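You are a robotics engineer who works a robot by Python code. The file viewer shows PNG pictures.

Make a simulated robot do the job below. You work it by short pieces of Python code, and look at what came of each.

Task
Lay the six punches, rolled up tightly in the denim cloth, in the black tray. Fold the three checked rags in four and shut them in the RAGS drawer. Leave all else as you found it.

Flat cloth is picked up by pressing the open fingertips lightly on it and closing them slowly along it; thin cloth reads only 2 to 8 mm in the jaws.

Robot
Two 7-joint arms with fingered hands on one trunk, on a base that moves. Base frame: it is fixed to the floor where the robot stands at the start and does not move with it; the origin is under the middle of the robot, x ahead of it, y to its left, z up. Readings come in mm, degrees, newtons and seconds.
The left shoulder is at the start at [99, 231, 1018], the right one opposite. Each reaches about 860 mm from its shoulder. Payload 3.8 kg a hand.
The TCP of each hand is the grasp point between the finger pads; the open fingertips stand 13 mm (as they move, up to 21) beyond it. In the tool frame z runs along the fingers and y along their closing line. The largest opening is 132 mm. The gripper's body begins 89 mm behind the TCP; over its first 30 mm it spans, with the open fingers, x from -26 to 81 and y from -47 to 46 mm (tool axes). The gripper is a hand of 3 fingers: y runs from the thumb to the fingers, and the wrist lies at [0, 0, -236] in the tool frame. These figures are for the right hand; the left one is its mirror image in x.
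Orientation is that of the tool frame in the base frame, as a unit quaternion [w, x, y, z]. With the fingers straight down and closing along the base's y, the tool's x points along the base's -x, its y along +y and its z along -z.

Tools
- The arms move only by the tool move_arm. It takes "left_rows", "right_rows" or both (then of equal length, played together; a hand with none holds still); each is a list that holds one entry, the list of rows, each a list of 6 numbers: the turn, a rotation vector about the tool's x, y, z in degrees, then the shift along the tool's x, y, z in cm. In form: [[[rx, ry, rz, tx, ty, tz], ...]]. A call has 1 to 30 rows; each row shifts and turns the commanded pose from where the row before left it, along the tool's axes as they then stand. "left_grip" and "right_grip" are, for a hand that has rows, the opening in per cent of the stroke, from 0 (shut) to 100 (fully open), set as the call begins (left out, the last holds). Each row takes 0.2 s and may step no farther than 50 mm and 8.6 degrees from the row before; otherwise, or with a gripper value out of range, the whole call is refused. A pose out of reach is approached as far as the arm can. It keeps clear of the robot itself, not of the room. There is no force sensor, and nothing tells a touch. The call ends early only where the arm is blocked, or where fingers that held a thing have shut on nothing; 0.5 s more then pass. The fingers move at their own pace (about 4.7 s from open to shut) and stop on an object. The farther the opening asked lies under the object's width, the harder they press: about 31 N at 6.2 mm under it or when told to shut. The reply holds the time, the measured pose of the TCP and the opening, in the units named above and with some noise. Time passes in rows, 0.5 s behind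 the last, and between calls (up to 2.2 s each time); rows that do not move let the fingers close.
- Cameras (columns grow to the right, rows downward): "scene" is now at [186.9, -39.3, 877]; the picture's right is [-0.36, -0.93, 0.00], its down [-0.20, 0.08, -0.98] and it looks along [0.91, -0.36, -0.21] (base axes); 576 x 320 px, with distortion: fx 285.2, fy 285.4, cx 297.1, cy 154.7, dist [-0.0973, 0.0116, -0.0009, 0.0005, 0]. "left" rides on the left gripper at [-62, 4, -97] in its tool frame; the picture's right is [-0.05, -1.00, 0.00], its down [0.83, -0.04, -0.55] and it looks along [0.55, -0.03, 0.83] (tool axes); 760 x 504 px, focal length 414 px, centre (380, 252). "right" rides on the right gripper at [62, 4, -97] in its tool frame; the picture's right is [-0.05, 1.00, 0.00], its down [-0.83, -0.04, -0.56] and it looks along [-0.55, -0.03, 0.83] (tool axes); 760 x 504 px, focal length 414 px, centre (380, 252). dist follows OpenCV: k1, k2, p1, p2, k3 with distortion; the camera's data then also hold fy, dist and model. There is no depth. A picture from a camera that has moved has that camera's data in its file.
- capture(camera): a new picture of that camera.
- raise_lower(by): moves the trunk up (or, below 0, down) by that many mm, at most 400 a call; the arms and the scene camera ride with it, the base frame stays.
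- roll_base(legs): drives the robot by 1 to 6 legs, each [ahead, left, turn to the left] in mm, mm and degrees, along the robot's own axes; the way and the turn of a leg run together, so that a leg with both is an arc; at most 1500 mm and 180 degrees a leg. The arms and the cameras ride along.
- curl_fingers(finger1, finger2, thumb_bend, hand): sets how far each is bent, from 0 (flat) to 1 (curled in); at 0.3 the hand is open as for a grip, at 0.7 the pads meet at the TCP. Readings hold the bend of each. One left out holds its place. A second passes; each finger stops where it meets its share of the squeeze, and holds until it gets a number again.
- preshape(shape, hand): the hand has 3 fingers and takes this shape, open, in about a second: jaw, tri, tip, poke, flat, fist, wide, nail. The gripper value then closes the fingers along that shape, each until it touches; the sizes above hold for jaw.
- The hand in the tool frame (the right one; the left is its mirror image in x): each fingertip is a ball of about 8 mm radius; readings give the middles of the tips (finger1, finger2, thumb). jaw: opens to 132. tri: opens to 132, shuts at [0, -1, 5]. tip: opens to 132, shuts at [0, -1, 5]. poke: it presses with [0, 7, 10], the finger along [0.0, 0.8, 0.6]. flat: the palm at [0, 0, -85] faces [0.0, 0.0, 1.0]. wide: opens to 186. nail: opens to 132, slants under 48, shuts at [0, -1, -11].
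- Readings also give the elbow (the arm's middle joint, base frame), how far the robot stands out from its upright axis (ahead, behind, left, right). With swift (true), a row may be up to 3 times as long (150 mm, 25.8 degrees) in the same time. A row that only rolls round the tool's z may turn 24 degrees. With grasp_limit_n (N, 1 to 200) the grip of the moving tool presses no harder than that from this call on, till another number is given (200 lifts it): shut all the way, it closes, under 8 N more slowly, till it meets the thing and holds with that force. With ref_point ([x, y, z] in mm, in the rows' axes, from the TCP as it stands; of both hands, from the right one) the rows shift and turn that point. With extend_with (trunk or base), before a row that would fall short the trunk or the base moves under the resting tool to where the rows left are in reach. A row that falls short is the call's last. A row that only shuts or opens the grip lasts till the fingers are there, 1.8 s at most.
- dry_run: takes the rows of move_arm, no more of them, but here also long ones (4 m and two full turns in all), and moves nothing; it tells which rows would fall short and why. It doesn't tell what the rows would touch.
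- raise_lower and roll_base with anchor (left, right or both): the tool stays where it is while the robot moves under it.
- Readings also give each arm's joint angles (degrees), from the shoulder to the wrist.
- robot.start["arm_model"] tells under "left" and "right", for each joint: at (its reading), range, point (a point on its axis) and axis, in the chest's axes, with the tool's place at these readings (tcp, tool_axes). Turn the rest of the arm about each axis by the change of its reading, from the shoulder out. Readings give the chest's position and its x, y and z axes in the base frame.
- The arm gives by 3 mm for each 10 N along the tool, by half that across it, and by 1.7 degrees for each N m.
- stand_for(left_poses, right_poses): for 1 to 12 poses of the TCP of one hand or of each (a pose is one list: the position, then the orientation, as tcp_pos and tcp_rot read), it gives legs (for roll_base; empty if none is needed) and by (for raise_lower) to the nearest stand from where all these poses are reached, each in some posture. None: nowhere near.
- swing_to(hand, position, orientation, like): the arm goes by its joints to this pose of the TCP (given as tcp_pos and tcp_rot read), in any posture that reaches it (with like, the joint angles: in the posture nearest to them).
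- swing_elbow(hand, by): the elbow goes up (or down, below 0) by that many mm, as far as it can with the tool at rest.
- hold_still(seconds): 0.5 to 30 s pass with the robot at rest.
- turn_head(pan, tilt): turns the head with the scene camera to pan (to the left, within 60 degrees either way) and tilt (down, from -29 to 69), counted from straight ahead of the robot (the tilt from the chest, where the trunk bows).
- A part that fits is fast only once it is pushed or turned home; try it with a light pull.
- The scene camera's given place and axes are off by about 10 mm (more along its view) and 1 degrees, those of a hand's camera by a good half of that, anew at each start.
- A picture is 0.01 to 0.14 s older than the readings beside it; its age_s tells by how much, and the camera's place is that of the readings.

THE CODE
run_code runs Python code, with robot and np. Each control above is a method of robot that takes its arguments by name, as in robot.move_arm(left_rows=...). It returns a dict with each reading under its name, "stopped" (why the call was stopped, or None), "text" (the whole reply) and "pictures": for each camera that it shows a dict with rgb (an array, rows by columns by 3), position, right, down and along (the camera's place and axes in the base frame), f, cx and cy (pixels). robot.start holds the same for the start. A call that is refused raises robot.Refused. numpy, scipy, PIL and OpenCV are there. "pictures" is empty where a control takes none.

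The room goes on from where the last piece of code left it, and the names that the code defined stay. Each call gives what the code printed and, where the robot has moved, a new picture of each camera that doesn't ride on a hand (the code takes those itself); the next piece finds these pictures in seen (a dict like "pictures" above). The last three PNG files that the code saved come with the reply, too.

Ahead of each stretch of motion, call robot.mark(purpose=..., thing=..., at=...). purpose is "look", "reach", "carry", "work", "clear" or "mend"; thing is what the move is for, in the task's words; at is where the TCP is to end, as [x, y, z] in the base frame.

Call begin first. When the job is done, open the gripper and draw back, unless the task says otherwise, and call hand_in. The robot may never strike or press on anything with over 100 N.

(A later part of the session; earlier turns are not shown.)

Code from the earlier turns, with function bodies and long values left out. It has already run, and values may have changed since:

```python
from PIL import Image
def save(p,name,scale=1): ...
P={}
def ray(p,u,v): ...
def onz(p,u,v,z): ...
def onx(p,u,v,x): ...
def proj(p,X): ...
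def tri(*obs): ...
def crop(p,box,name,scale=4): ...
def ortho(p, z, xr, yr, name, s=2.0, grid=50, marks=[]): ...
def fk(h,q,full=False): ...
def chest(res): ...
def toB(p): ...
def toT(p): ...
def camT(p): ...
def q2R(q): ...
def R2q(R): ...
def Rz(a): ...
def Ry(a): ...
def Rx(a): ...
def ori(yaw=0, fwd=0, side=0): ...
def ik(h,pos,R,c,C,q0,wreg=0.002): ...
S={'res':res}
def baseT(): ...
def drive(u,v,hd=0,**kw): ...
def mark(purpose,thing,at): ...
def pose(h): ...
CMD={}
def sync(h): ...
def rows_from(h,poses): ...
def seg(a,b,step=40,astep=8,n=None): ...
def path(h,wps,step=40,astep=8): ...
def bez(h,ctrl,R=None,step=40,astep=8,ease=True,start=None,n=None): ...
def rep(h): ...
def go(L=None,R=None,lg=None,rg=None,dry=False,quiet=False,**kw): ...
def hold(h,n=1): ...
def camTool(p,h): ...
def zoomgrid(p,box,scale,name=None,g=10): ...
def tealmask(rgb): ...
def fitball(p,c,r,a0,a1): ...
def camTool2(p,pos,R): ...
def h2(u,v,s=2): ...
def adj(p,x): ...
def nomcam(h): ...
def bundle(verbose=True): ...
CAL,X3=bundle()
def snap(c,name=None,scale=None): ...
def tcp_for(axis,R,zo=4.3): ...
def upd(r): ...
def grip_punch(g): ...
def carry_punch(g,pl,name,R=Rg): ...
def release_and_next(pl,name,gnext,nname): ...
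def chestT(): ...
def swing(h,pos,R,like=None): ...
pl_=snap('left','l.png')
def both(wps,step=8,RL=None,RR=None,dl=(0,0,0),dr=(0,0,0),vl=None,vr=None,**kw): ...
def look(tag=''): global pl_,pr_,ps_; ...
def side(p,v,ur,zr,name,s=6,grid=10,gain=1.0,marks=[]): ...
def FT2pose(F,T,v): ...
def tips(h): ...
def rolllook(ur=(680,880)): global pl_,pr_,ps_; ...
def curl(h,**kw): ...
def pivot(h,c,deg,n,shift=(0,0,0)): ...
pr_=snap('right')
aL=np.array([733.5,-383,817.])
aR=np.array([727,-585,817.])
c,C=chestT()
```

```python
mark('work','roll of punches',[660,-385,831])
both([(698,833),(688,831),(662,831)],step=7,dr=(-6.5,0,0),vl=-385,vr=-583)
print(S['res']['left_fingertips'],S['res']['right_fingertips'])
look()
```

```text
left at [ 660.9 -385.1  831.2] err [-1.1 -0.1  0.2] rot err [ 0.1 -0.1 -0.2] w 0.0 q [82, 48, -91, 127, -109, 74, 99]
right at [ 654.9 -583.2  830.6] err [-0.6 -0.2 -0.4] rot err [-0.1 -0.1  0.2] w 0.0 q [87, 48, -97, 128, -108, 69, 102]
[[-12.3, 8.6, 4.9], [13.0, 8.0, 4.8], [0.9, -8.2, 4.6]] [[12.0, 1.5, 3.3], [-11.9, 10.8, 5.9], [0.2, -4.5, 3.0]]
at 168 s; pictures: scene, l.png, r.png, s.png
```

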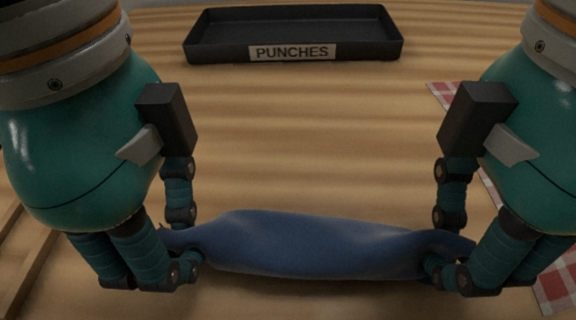

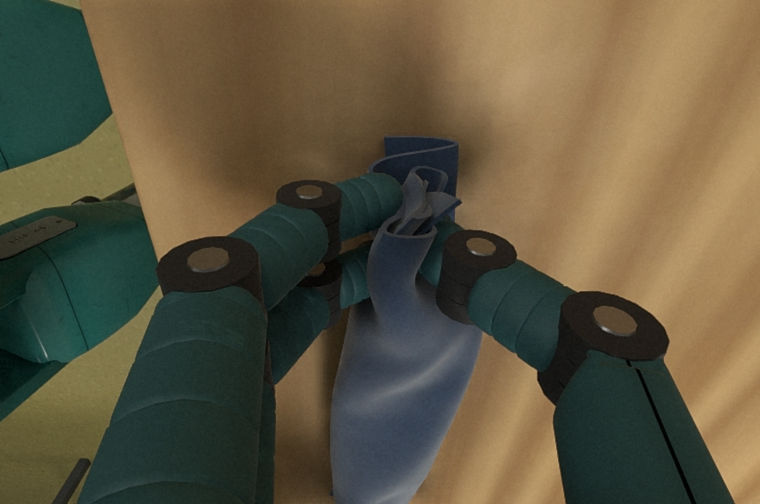

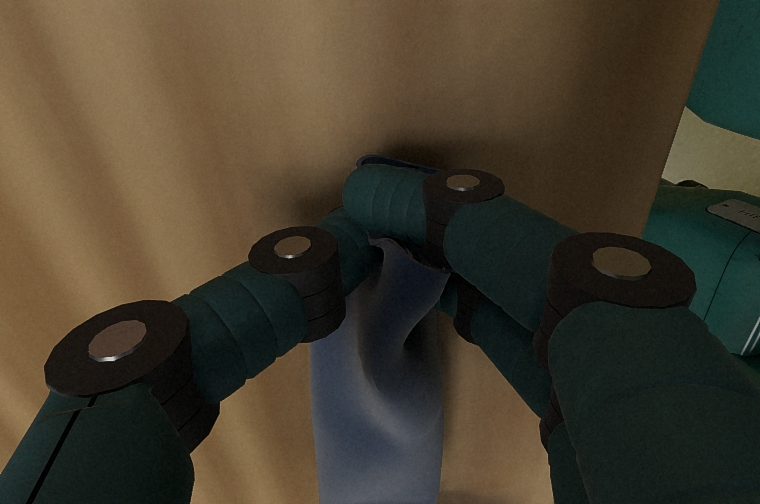

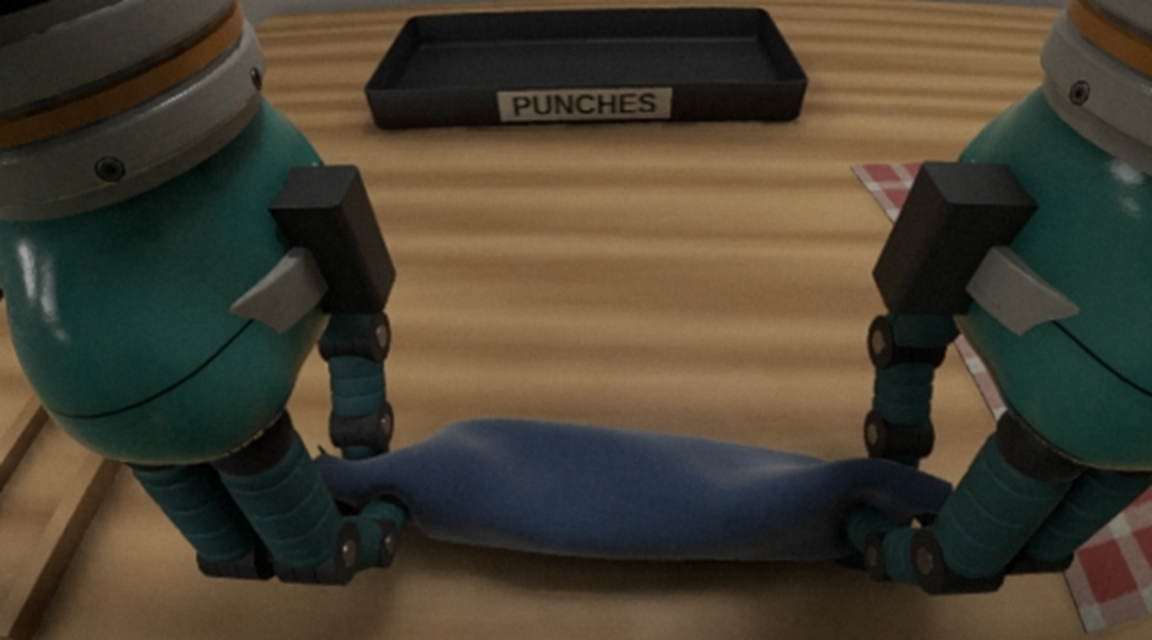

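```python
mark('work','roll of punches',[830,-385,895])
both([(668,845,3),(690,872,12),(740,892,30),(830,895,50)],step=18,dr=(-6.5,0,0),vl=-385,vr=-583)
print(S['res']['left_fingertips'],S['res']['right_fingertips'],S['res']['left_elbow'],S['res']['chest position'])
look()
r2c=adj(camT(P['right2']),CAL['right']);r3c=adj(P['r3'],CAL['right'])
print('table far',onz(r3c,400,423,800),onz(r2c,400,499,800))
print('tray',[onz(r2c,*a) for a in [(211,405,836),(424,412,836),(206,428,836),(424,431,836),(219,481,836),(414,486,836),(222,456,802),(412,461,802),(215,404,800),(420,411,800)]])
```

```text
left at [ 829.4 -385.9  894.4] err [-0.6 -0.9 -0.6] rot err [-0.1  0.1 -0.2] w 0.0 q [85, 46, -99, 128, -160, 86, 115]
right at [ 823.4 -583.2  894.8] err [-0.1 -0.2 -0.2] rot err [-0.3  0.2 -0.2] w 0.0 q [90, 45, -104, 129, -158, 86, 120]
[[-12.4, 8.2, 4.9], [13.0, 8.0, 4.8], [0.9, -8.2, 4.6]] [[11.6, -1.3, 2.8], [-11.9, 10.8, 5.9], [0.2, -3.9, 2.4]] [668.8, -188.0, 1167.3] [294.8, -518.9, 1183.1]
table far [1265.2 -924.2  800. ] [1251.5 -310.7  800. ]
tray [array([ 928., -618.,  836.]), array([ 924.9, -303.8,  836. ]), array([ 984.9, -634.8,  836. ]), array([ 971.5, -298.3,  836. ]), array([1137.8, -638.2,  836. ]), array([1132.5, -297.3,  836. ]), array([1118.5, -641. ,  802. ]), array([1112.9, -300.7,  802. ]), array([ 974.7, -631.5,  800. ]), array([ 972.1, -301.7,  800. ])]
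at 171 s; pictures: scene, l.png, r.png, s.png
```

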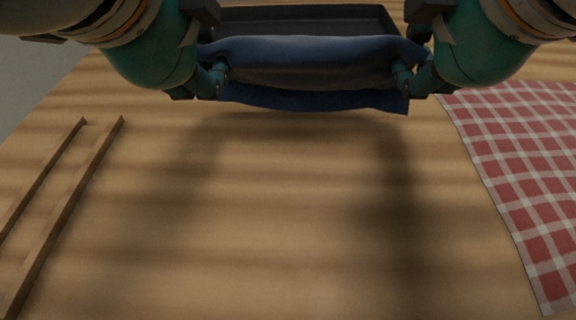

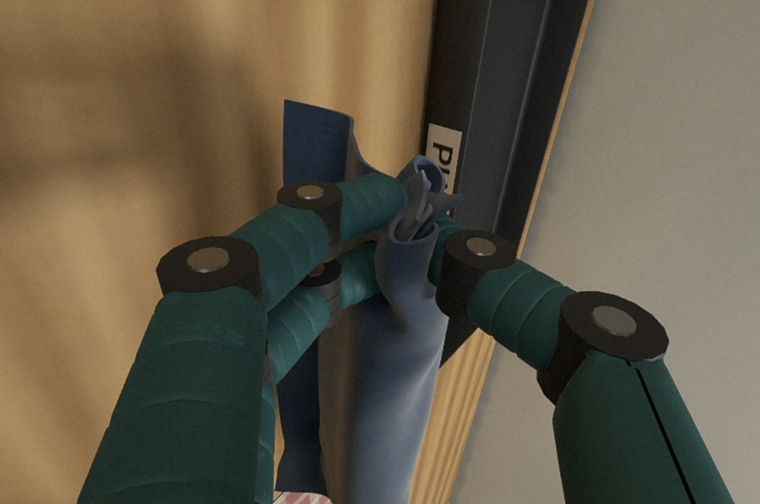

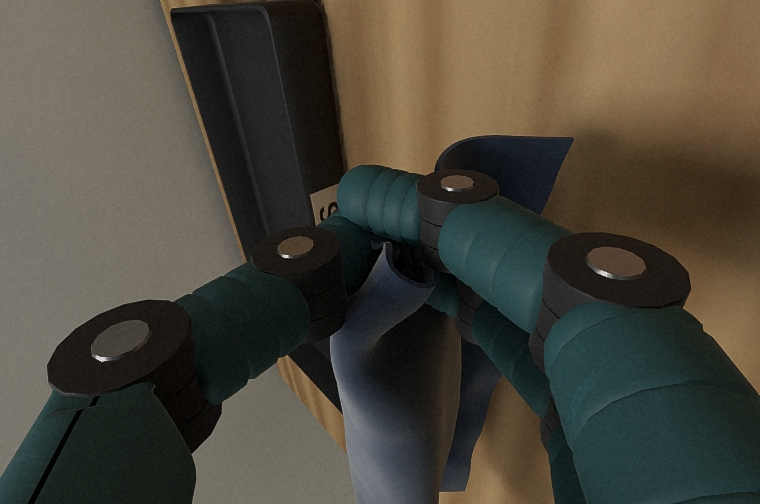

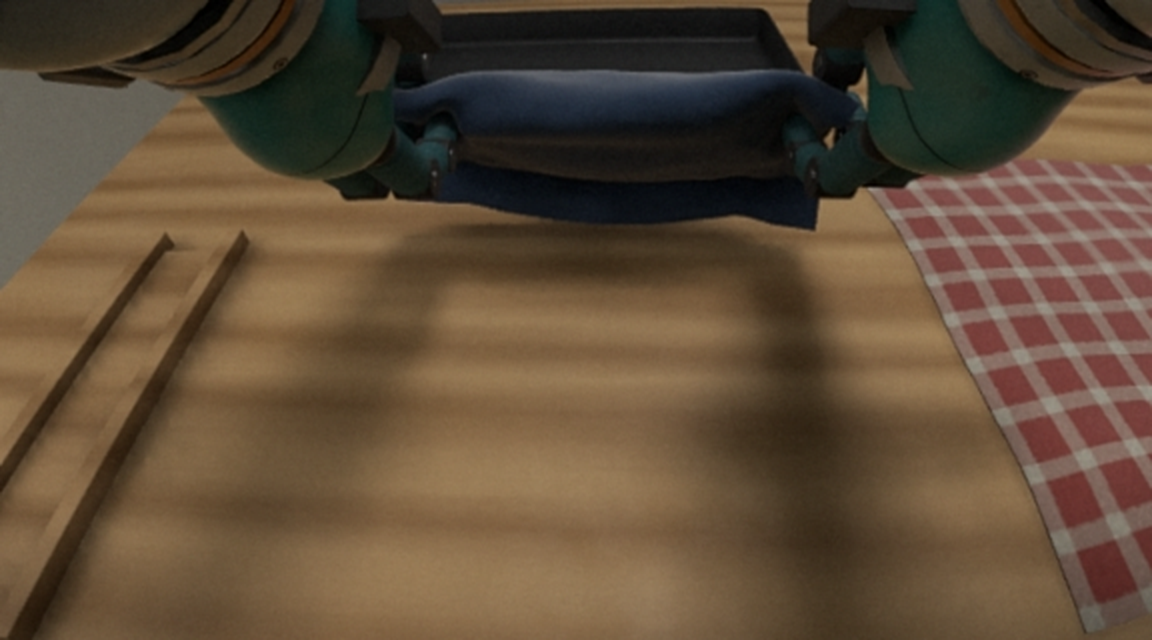

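```python
print('Rcorner',tri((pr_,573,138),(ps_,*h2(816,228))),tri((pl_,277,493),(pr_,573,138)))
print('Lcorner',tri((pl_,285,99),(pr_,468,490)))
print('Lkink',tri((pl_,351,118),(pr_,444,491)))
def ony(p,u,v,y):
    o,d=ray(p,u,v); return o+d*(y-o[1])/d[1]
print('L edge',[ony(pl_,u,v,-365) for u,v in [(285,99),(320,107),(351,118),(354,140),(362,160),(385,176)]])
print('R edge',[ony(pr_,u,v,-595) for u,v in [(573,138),(520,136),(475,137),(447,149),(436,167)]])
print('mid',[ (onx(pl_,279,400,x),onx(ps_,*h2(640,225),x)) for x in (815,825,835)])
zoomgrid(pr_,(320,120,520,330),5,'a.png',20)
```

```text
Rcorner (array([ 811.3, -597.5,  826.5]), [0.1, 0.1]) (array([ 812.3, -597.5,  827. ]), [1.2, 1.2])
Lcorner (array([ 837.9, -359.8,  825.6]), [4.4, 4.4])
Lkink (array([ 848.3, -364.6,  843. ]), [8.3, 8.3])
L edge [array([ 854.7, -365. ,  811.1]), array([ 857.6, -365. ,  828.8]), array([ 856.3, -365. ,  846.8]), array([ 839.6, -365. ,  864.2]), array([ 828.9, -365. ,  877.5]), array([ 825.1, -365. ,  889.2])]
R edge [array([ 814.7, -595. ,  819.2]), array([ 827.9, -595. ,  828.1]), array([ 838.1, -595. ,  838.2]), array([ 837. , -595. ,  852.8]), array([ 829.3, -595. ,  865.7])]
mid [(array([ 815. , -493.1,  841. ]), array([ 815. , -499.3,  826.7])), (array([ 825. , -517.7,  825. ]), array([ 825. , -500.2,  818.6])), (array([ 835. , -542.3,  809. ]), array([ 835. , -501. ,  810.5]))]
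at 171 s; pictures: a.png
```

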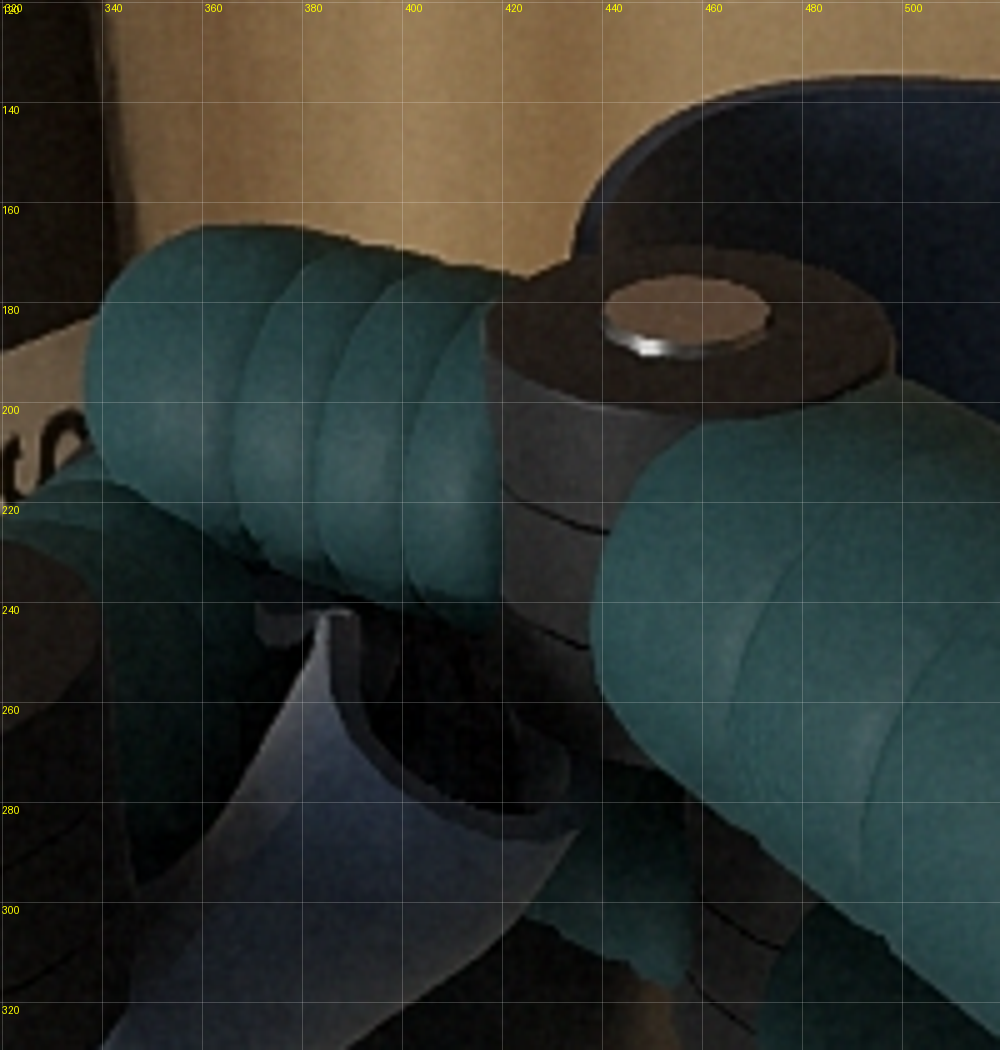

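```python
s3c=adj(P['s3'],CAL['scene']);s2c=adj(camT(P['scene2']),CAL['scene'])
print('FR rim',tri((pr_,172,12),(ps_,*h2(766,10)),(r2c,219,478),(s3c,*h2(742,65))))
print('NR rim',tri((ps_,*h2(806,81)),(r2c,205,426),(s3c,*h2(777,121))))
print('NL rim',tri((ps_,*h2(366,92)),(r2c,425,430),(s3c,*h2(398,127))))
print('FL rim',tri((ps_,*h2(410,18)),(r2c,416,484),(s3c,*h2(434,71))))
print('FR floor',tri((ps_,*h2(752,40)),(r2c,223,454),(pr_,212,35)))
for z in (832,836,840):
    print(z,'far rim',onz(pr_,215,150,z),onz(pr_,248,258,z),onz(pl_,586,0,z),onz(pl_,520,240,z),'near rim',onz(pr_,285,120,z),onz(pl_,490,0,z))
print('near foot',onz(pr_,335,110,800),onz(pl_,432,50,800))
save(pr_,'r.png',1.6)
for dz,du,bow in ((0,0,7.2),(-70,0,17),(-100,0,21),(-100,30,21)):
    cc=np.array([367.5+du-16.6+(-dz)*0.39,-482.3,1183+dz]);CC=Ry(bow)
    for pos,f in (([1170,-385,900],50),([1170,-385,885],45),([1108,-385,835],30),([1108,-385,835],20)):
        q,e=ik('left',pos,ori(90,f),cc,CC,np.array([85,20,-90,50,-120,60,60.])); print(dz,du,pos,f,q.round(),round(e,1))
```

```text
FR rim (array([1111. , -630. ,  841.9]), [1.4, 2.1, 3.1, 1.8])
NR rim (array([ 991.6, -639.3,  828. ]), [0.8, 1.0, 0.7])
NL rim (array([ 975. , -297.7,  833.8]), [1.0, 2.2, 2.5])
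FL rim (array([1134.1, -293.9,  832. ]), [0.6, 0.8, 1.2])
FR floor (array([1057.3, -614.6,  835. ]), [6.6, 5.2, 2.6])
832 far rim [1135.4 -518.8  832. ] [1124.5 -405.6  832. ] [1132.3 -328.3  832. ] [1137.8 -549.5  832. ] near rim [ 985.3 -572.8  832. ] [ 976.4 -328.7  832. ]
836 far rim [1122. -523.  836.] [1111.6 -413.7  836. ] [1119.5 -328.1  836. ] [1124.8 -542.   836. ] near rim [ 977.2 -575.1  836. ] [ 968.8 -328.4  836. ]
840 far rim [1108.7 -527.2  840. ] [1098.6 -421.9  840. ] [1106.6 -327.8  840. ] [1111.8 -534.4  840. ] near rim [ 969.1 -577.4  840. ] [ 961.1 -328.2  840. ]
near foot [ 978.8 -573.3  800. ] [ 975.2 -356.6  800. ]
0 0 [1170, -385, 900] 50 [  87.    8.  -85.   11. -112.   30.   38.] 5.6
0 0 [1170, -385, 885] 45 [  87.    9.  -82.   11. -108.   34.   33.] 17.6
0 0 [1108, -385, 835] 30 [  85.    8.  -77.   11. -104.   47.   25.] 8.4
0 0 [1108, -385, 835] 20 [ 87.   9. -84.  11. -90.  54.  21.] 34.4
-70 0 [1170, -385, 900] 50 [ 101.   31.  -83.   50. -128.   46.   61.] 0.0
-70 0 [1170, -385, 885] 45 [ 101.   27.  -82.   42. -120.   47.   51.] 0.0
-70 0 [1108, -385, 835] 30 [  98.   30.  -79.   49. -111.   59.   47.] 0.0
-70 0 [1108, -385, 835] 20 [ 102.   14.  -72.   13. -101.   65.   22.] 0.4
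-100 0 [1170, -385, 900] 50 [ 106.   36.  -81.   58. -129.   52.   62.] 0.0
-100 0 [1170, -385, 885] 45 [ 106.   33.  -80.   51. -122.   52.   54.] 0.0
-100 0 [1108, -385, 835] 30 [ 103.   35.  -78.   57. -112.   63.   51.] 0.0
-100 0 [1108, -385, 835] 20 [ 106.   26.  -73.   36. -103.   70.   34.] 0.0
-100 30 [1170, -385, 900] 50 [ 104.   41.  -79.   70. -134.   57.   68.] 0.0
-100 30 [1170, -385, 885] 45 [ 105.   39.  -80.   65. -126.   57.   62.] 0.0
-100 30 [1108, -385, 835] 30 [ 103.   40.  -78.   69. -115.   65.   58.] 0.0
-100 30 [1108, -385, 835] 20 [ 104.   34.  -75.   54. -104.   72.   45.] 0.0
at 171 s; pictures: r.png
```

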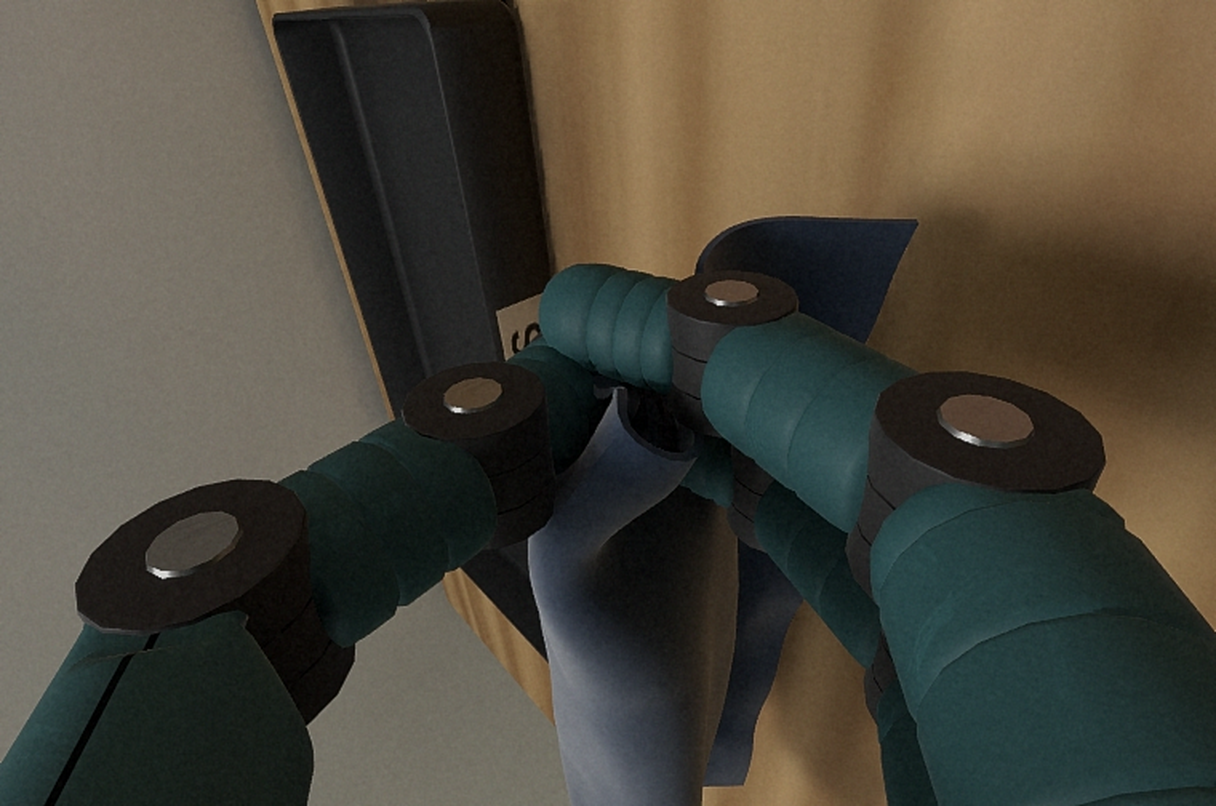

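```python
mark('carry','roll of punches',[1060,-385,918])
both([(870,912,50),(940,918,50),(1060,918,50)],step=20,dr=(-6.5,0,0),vl=-385,vr=-583)
upd(robot.raise_lower(by=-95,anchor='both'))
rep('left');rep('right');print(chestT()[0],S['res']['head pan, tilt'],S['res']['left_fingertips'],S['res']['right_fingertips'])
look()
```

```text
left at [1059.1 -385.8  917.8] err [-0.9 -0.8 -0.2] rot err [ 0.1  0.3 -0.2] w 0.0 q [91, 37, -96, 77, -140, 51, 88]
right at [1053.3 -583.3  918.6] err [-0.2 -0.3  0.6] rot err [-0.2  0.1 -0.2] w 0.0 q [95, 37, -102, 79, -140, 49, 94]
left at [1058.9 -385.5  919.2] err [-1.1 -0.5  1.2] rot err [ 0.1 -0.  -0.3] w 0.0 q [114, 54, -87, 99, -136, 66, 86]
right at [1052.9 -583.3  918.9] err [-0.6 -0.3  0.9] rot err [-0.1 -0.1 -0.1] w 0.0 q [119, 54, -94, 101, -134, 64, 91]
[ 405.3 -483.2 1086.6] [-0.1, 48.0] [[-12.4, 8.2, 4.9], [12.1, 8.1, 4.7], [0.9, -8.2, 4.6]] [[11.6, -1.3, 2.8], [-12.0, 10.4, 7.1], [0.2, -3.9, 2.4]]
at 178 s; pictures: scene, l.png, r.png, s.png
```

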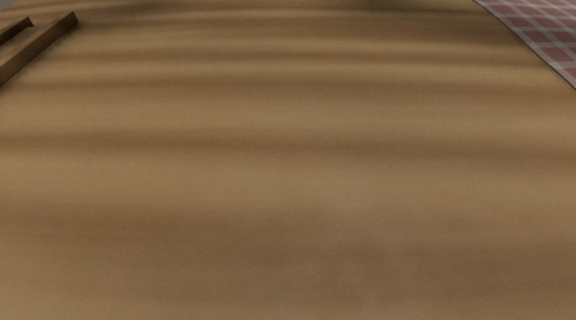

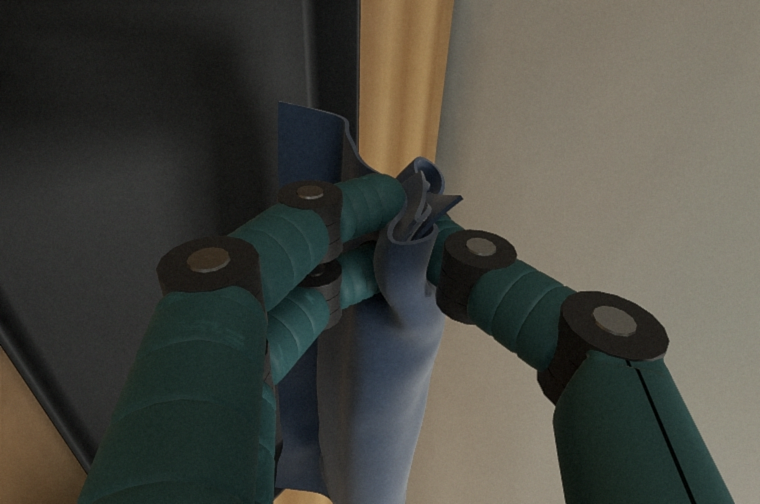

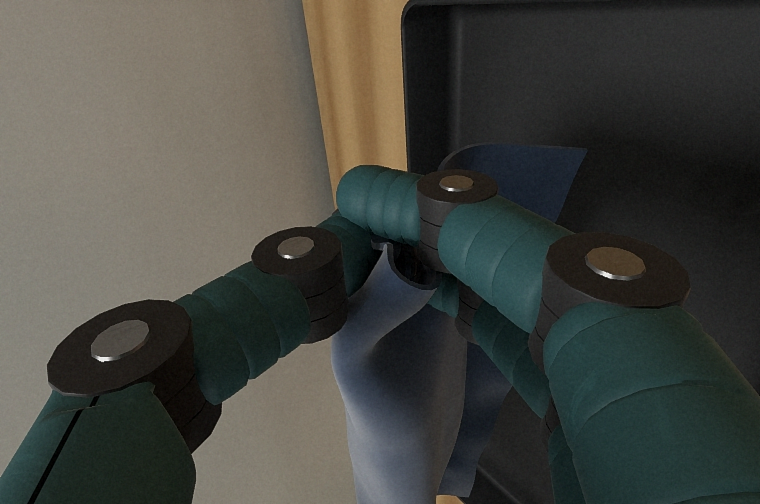

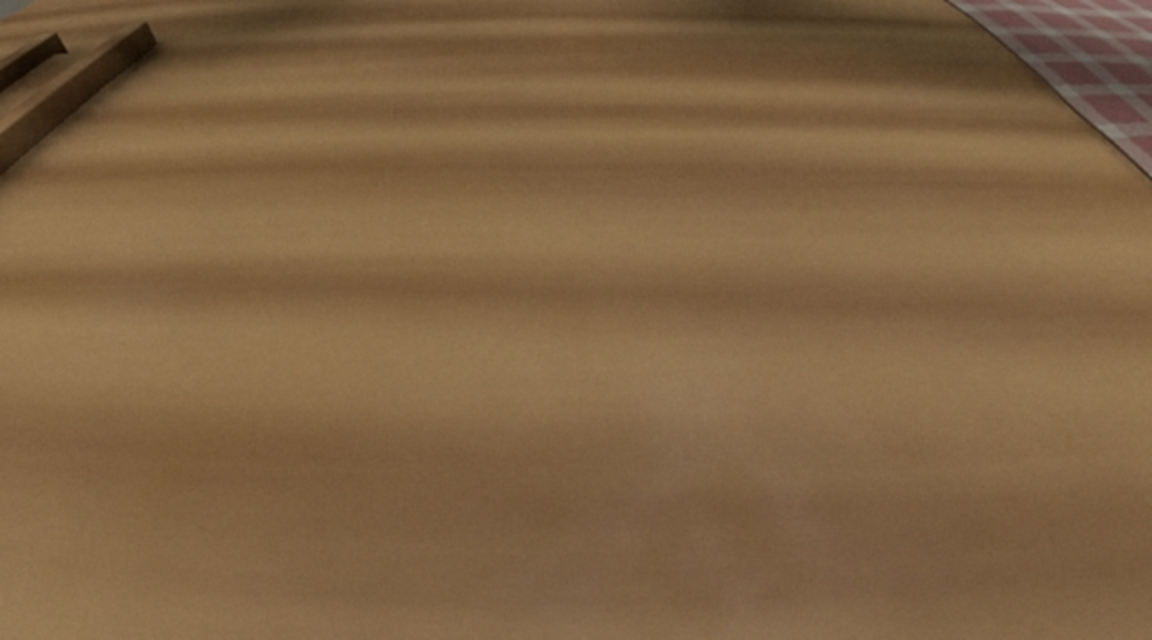

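```python
upd(robot.turn_head(pan=0,tilt=6))
ps_=snap('scene','s.png')
for z in (831,834):
    print(z,'far rim outer',onz(pl_,360,20,z),onz(pl_,359,140,z),onz(pr_,402,40,z),onz(pr_,406,160,z))
print('floor corner',onz(pl_,312,60,802),onz(pr_,456,60,802),'table edge',onz(pl_,448,60,800),onz(pr_,312,60,800))
print('Rcorner',tri((pl_,277,488),(pr_,587,149)),'Lcorner',tri((pl_,279,101),(pr_,470,496)))
```

```text
831 far rim outer [1133.9 -338.1  831. ] [1134.8 -394.2  831. ] [1136.6 -616.9  831. ] [1135.5 -561.1  831. ]
834 far rim outer [1130.6 -337.7  834. ] [1131.5 -392.7  834. ] [1133.3 -617.4  834. ] [1132.2 -562.8  834. ]
floor corner [1129.5 -358.4  802. ] [1129.9 -605.3  802. ] table edge [1265.1 -370.5  800. ] [1268.9 -594.1  800. ]
Rcorner (array([1040.6, -594.1,  848.4]), [3.3, 3.3]) Lcorner (array([1064.5, -359.5,  851.2]), [4.1, 4.1])
at 179 s; pictures: scene, s.png
```

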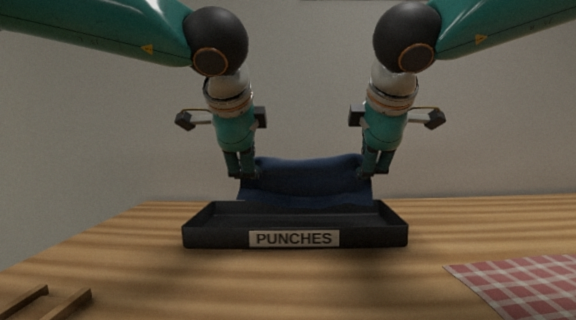

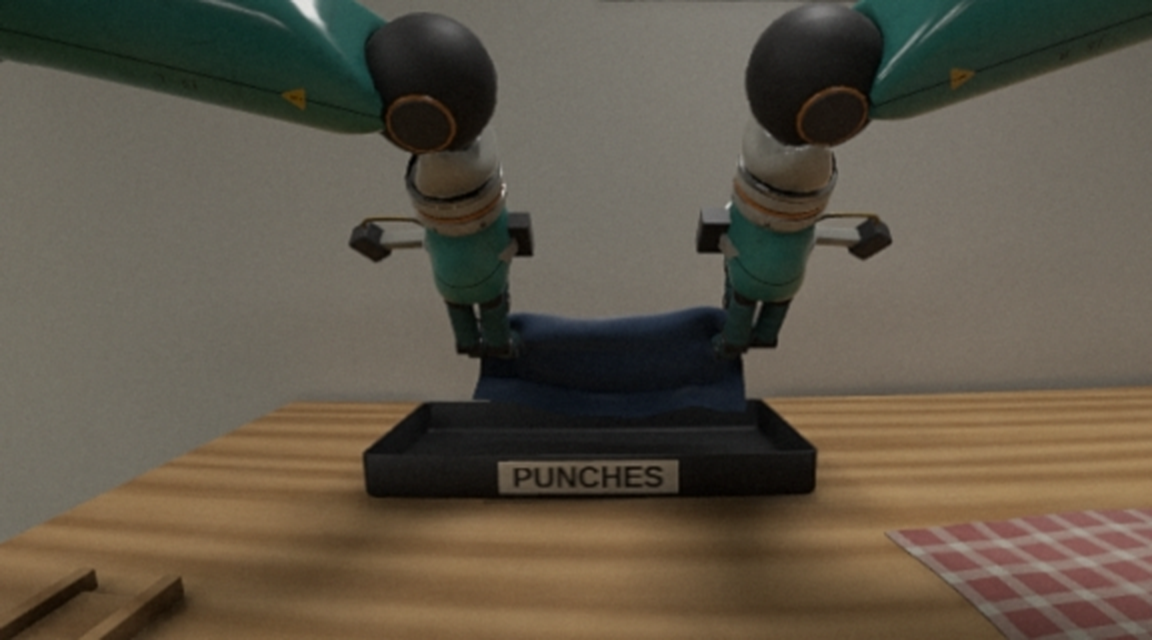

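```python
mark('carry','roll of punches',[1102,-383,883])
both([(1120,919,50),(1160,916,48),(1168,903,48),(1162,892,48),(1135,888,46),(1104,884,42)],step=13,dr=(-1,0,0),vl=-383,vr=-581)
print(S['res']['left_fingertips'],S['res']['right_fingertips'])
look()
```

```text
left at [1103.  -383.7  884.1] err [-1.  -0.7  0.1] rot err [ 0.2  0.2 -0.1] w 0.0 q [112, 47, -86, 80, -124, 60, 71]
right at [1102.7 -581.5  883.8] err [-0.3 -0.5 -0.2] rot err [-0.2 -0.2  0.1] w 0.0 q [117, 47, -94, 80, -121, 56, 75]
[[-12.4, 8.2, 4.9], [12.1, 8.1, 4.7], [0.9, -8.2, 4.6]] [[11.9, -0.8, 2.4], [-12.0, 10.4, 7.1], [0.2, -3.9, 2.4]]
at 184 s; pictures: scene, l.png, r.png, s.png
```

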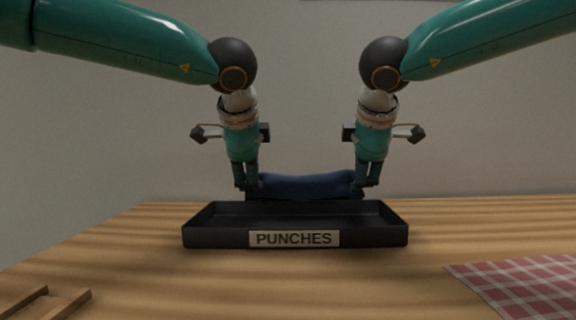

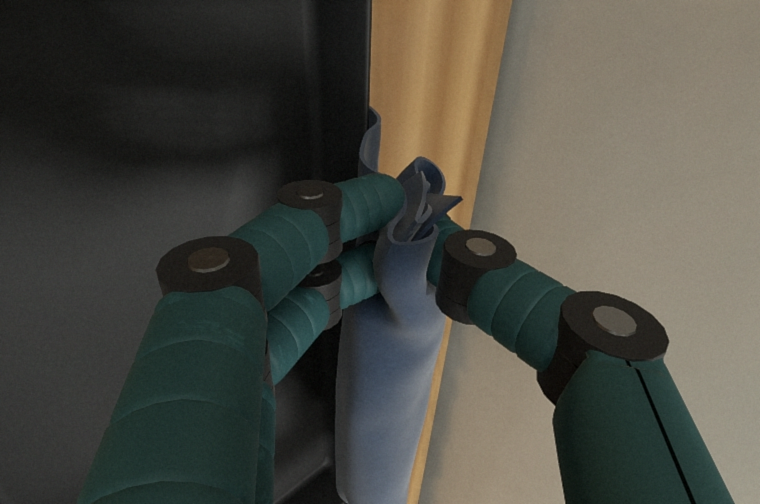

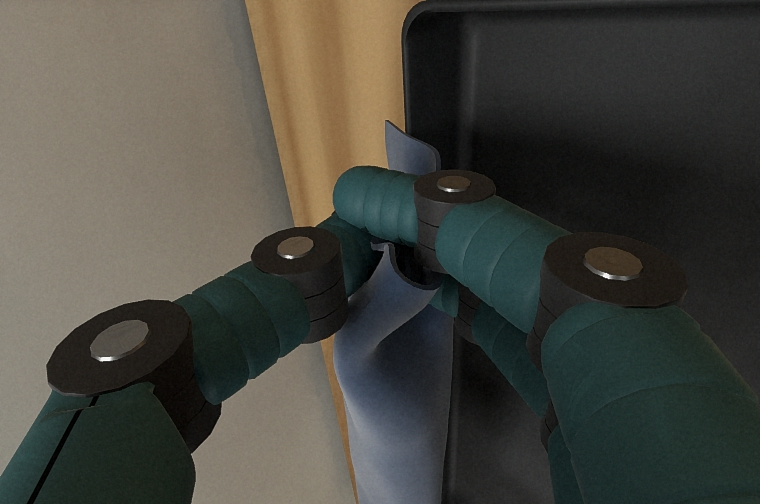

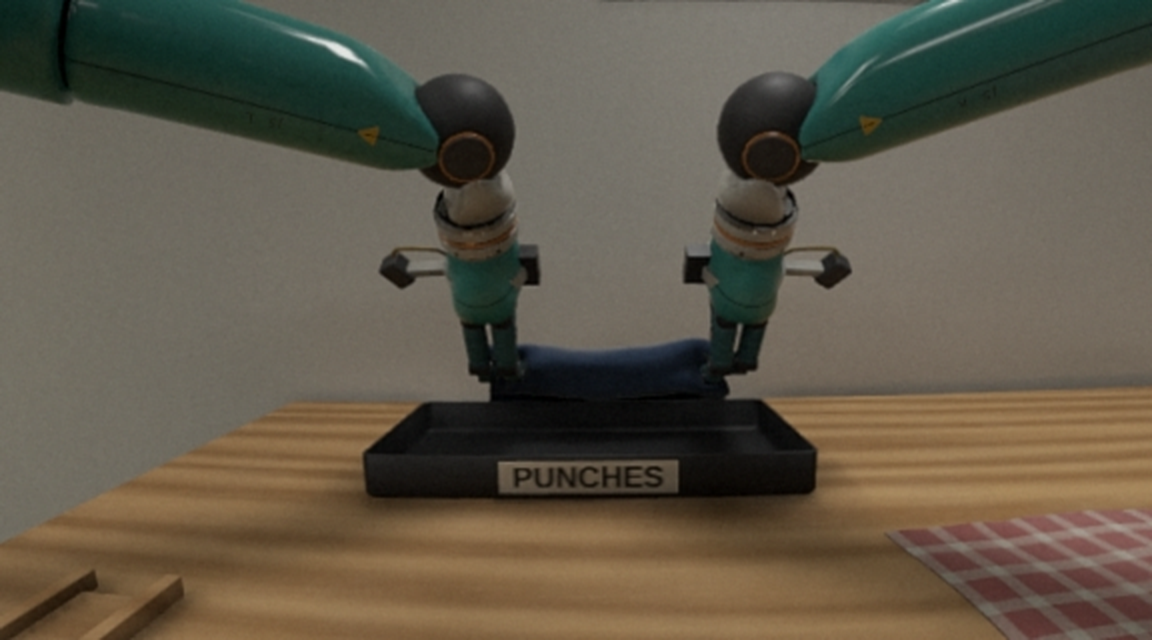

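```python
mark('carry','roll of punches',[1101,-383,832])
both([(1100,868,37),(1099,852,30),(1100,840,24),(1101,832,19)],step=7,dr=(-1,0,0),vl=-383,vr=-581)
print(S['res']['left_fingertips'],S['res']['right_fingertips'])
look()
```

```text
left at [1099.7 -383.2  833.5] err [-1.3 -0.2  1.5] rot err [-0.1  0.  -0.4] w 0.0 q [112, 34, -83, 49, -97, 69, 42]
right at [1098.7 -580.9  832.6] err [-1.3  0.1  0.6] rot err [0.1 0.  0.2] w 0.0 q [114, 34, -88, 50, -92, 66, 42]
[[-12.4, 8.2, 4.9], [12.1, 8.1, 4.7], [0.3, -7.5, 4.1]] [[12.3, -1.9, 1.4], [-12.0, 10.4, 7.1], [0.2, -3.9, 2.4]]
at 187 s; pictures: scene, l.png, r.png, s.png
```

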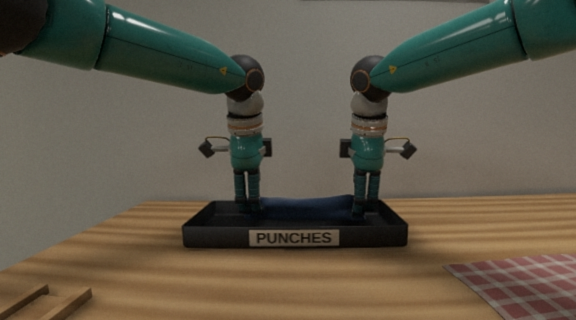

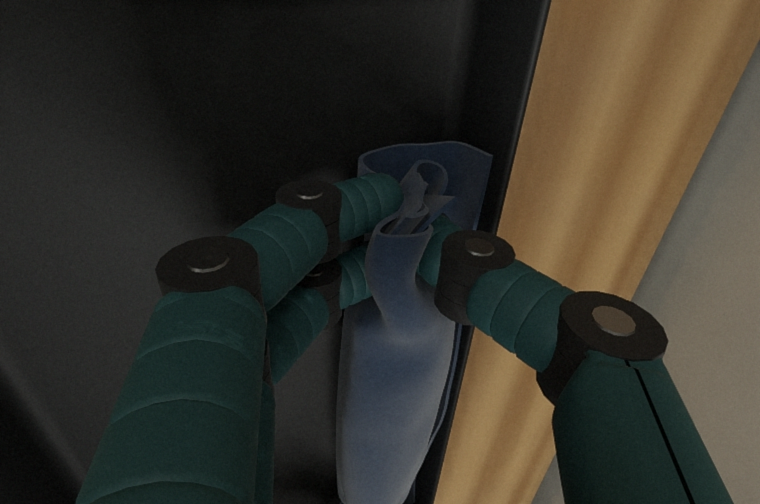

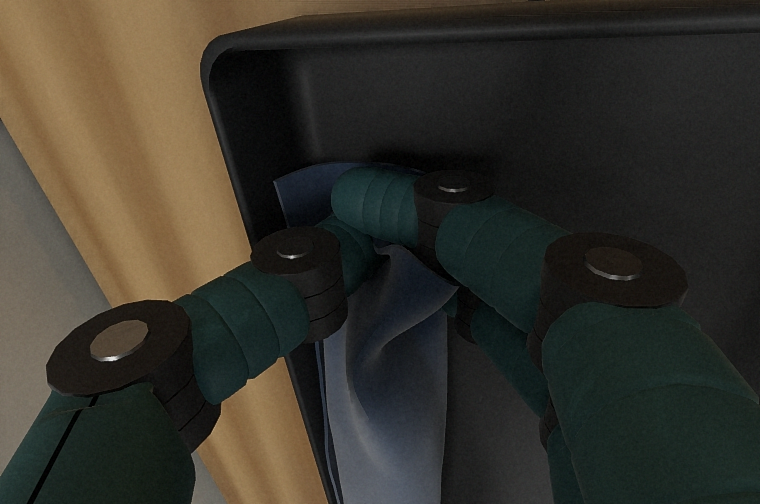

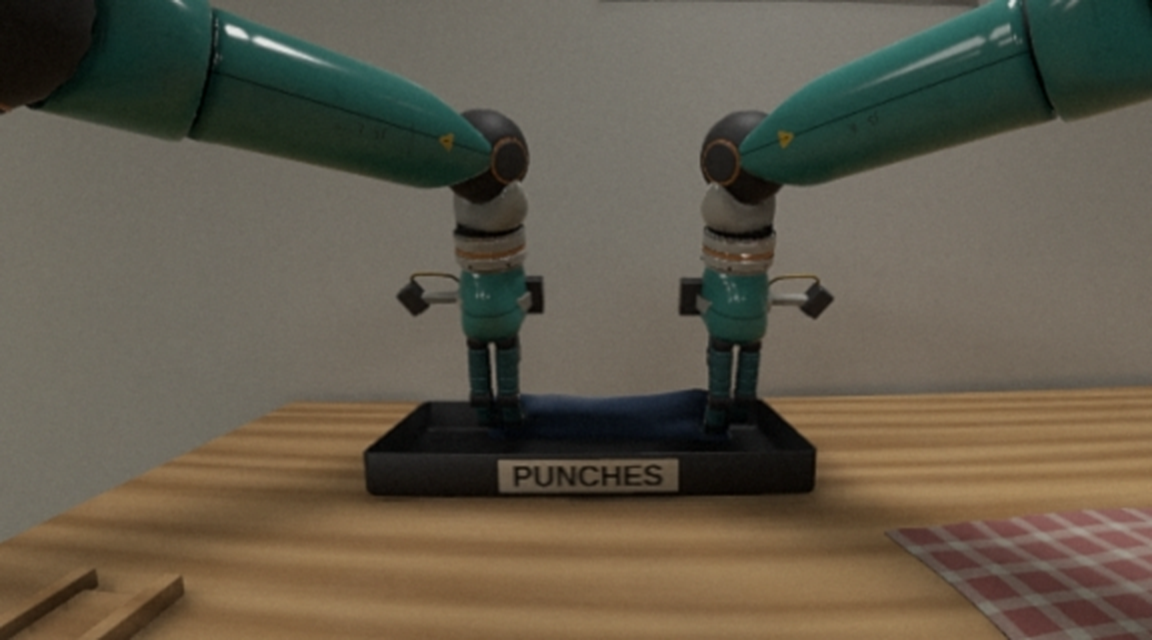

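```python
both([(1103,829,15),(1104,828,12)],step=3,dr=(0,0,0),vl=-383,vr=-581)
mark('clear','roll of punches',[1085,-375,890])
Rq=CMD['left'][1]
offs=[(0,0,0),(-1,0,1),(-2,0,2),(-3,0,4),(-4,1,8),(-5,2,16),(-7,4,30),(-12,7,46),(-19,10,60)]
pL=CMD['left'][0];pR=CMD['right'][0]
go(L=[(pL+o,Rq) for o in offs],R=[(pR+np.array(o)*[1,-1,1],Rq) for o in offs],lg=60,rg=60)
look()
```

```text
left at [1102.  -383.3  829.7] err [-2.  -0.3  1.7] rot err [-0.   0.1 -0.3] w 0.0 q [113, 24, -80, 26, -91, 75, 27]
right at [1102.3 -580.7  830.3] err [-1.7  0.3  2.3] rot err [ 0.2 -0.2 -0. ] w 0.0 q [114, 24, -85, 26, -86, 74, 27]
left at [1083.5 -373.6  888.7] err [-1.5 -0.6  0.7] rot err [ 0.  -0.  -0.2] w 60.8 q [116, 34, -80, 44, -90, 80, 35]
right at [1083.4 -591.8  889. ] err [-1.6 -0.8  1. ] rot err [-0.1  0.   0. ] w 60.3 q [118, 34, -85, 44, -86, 78, 36]
at 194 s; pictures: scene, l.png, r.png, s.png
```

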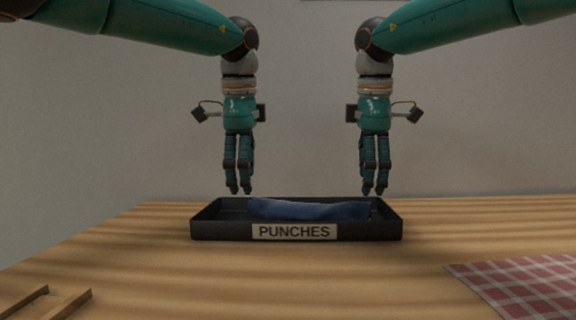

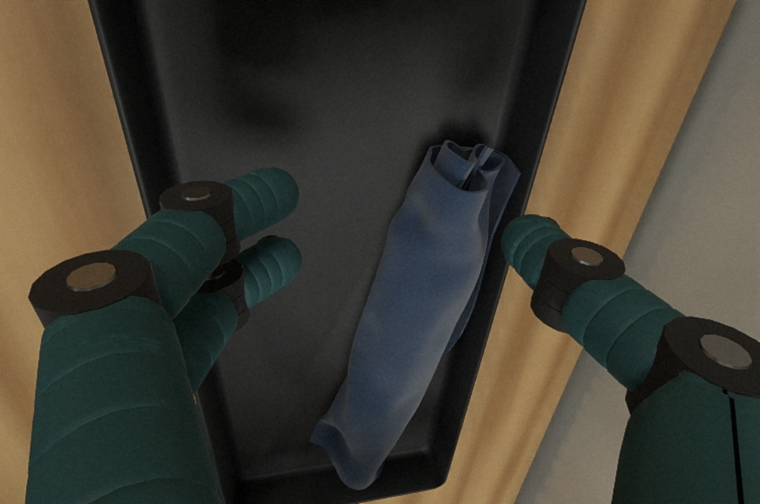

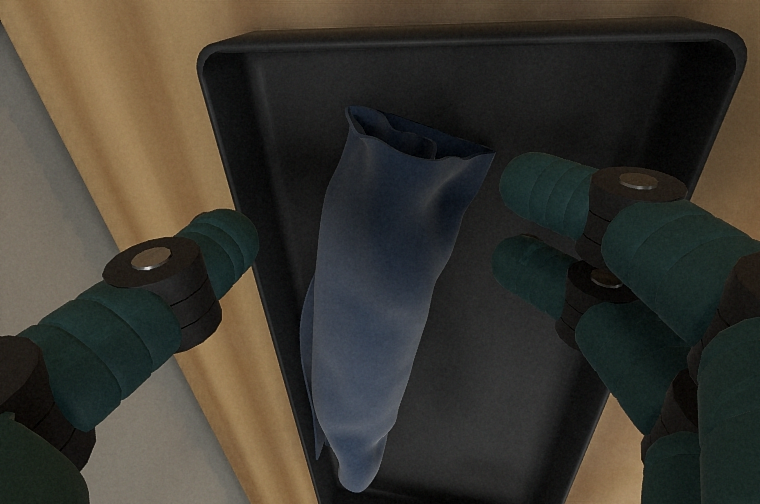

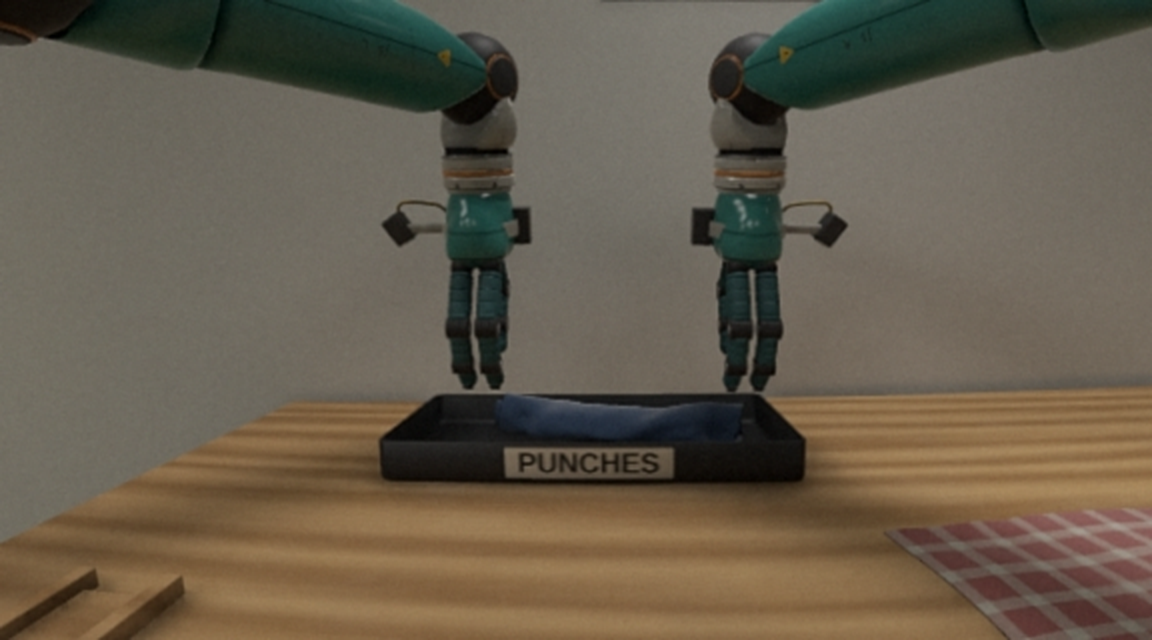

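```python
def bright(p,g=1.8):
    q=dict(p); q['rgb']=(255*(p['rgb']/255.)**(1/g)).astype(np.uint8); return q
ortho(bright(pl_),820,(980,1200),(-680,-300),'a.png',3.2,10)
ortho(bright(pr_),820,(980,1200),(-680,-300),'b.png',3.2,10)
print('rim',onz(pr_,198,65,832),onz(pr_,747,55,832),onz(pr_,470,35,832),onz(pl_,587,0,832),onz(pl_,89,0,832),onz(pl_,446,486,832))
a=zoomgrid(bright(pr_),(320,80,520,200),5,None,1000);b=zoomgrid(bright(pl_),(380,120,580,240),5,None,1000)
im=Image.new('RGB',(1000,1200));im.paste(a,(0,0));im.paste(b,(0,600));im.save('c.png')
```

```text
rim [1157.6 -626.6  832. ] [ 990.4 -626.2  832. ] [1064.1 -633.2  832. ] [1161. -312.  832.] [ 999.7 -318.5  832. ] [1156.  -644.2  832. ]
at 194 s; pictures: a.png, b.png, c.png
```

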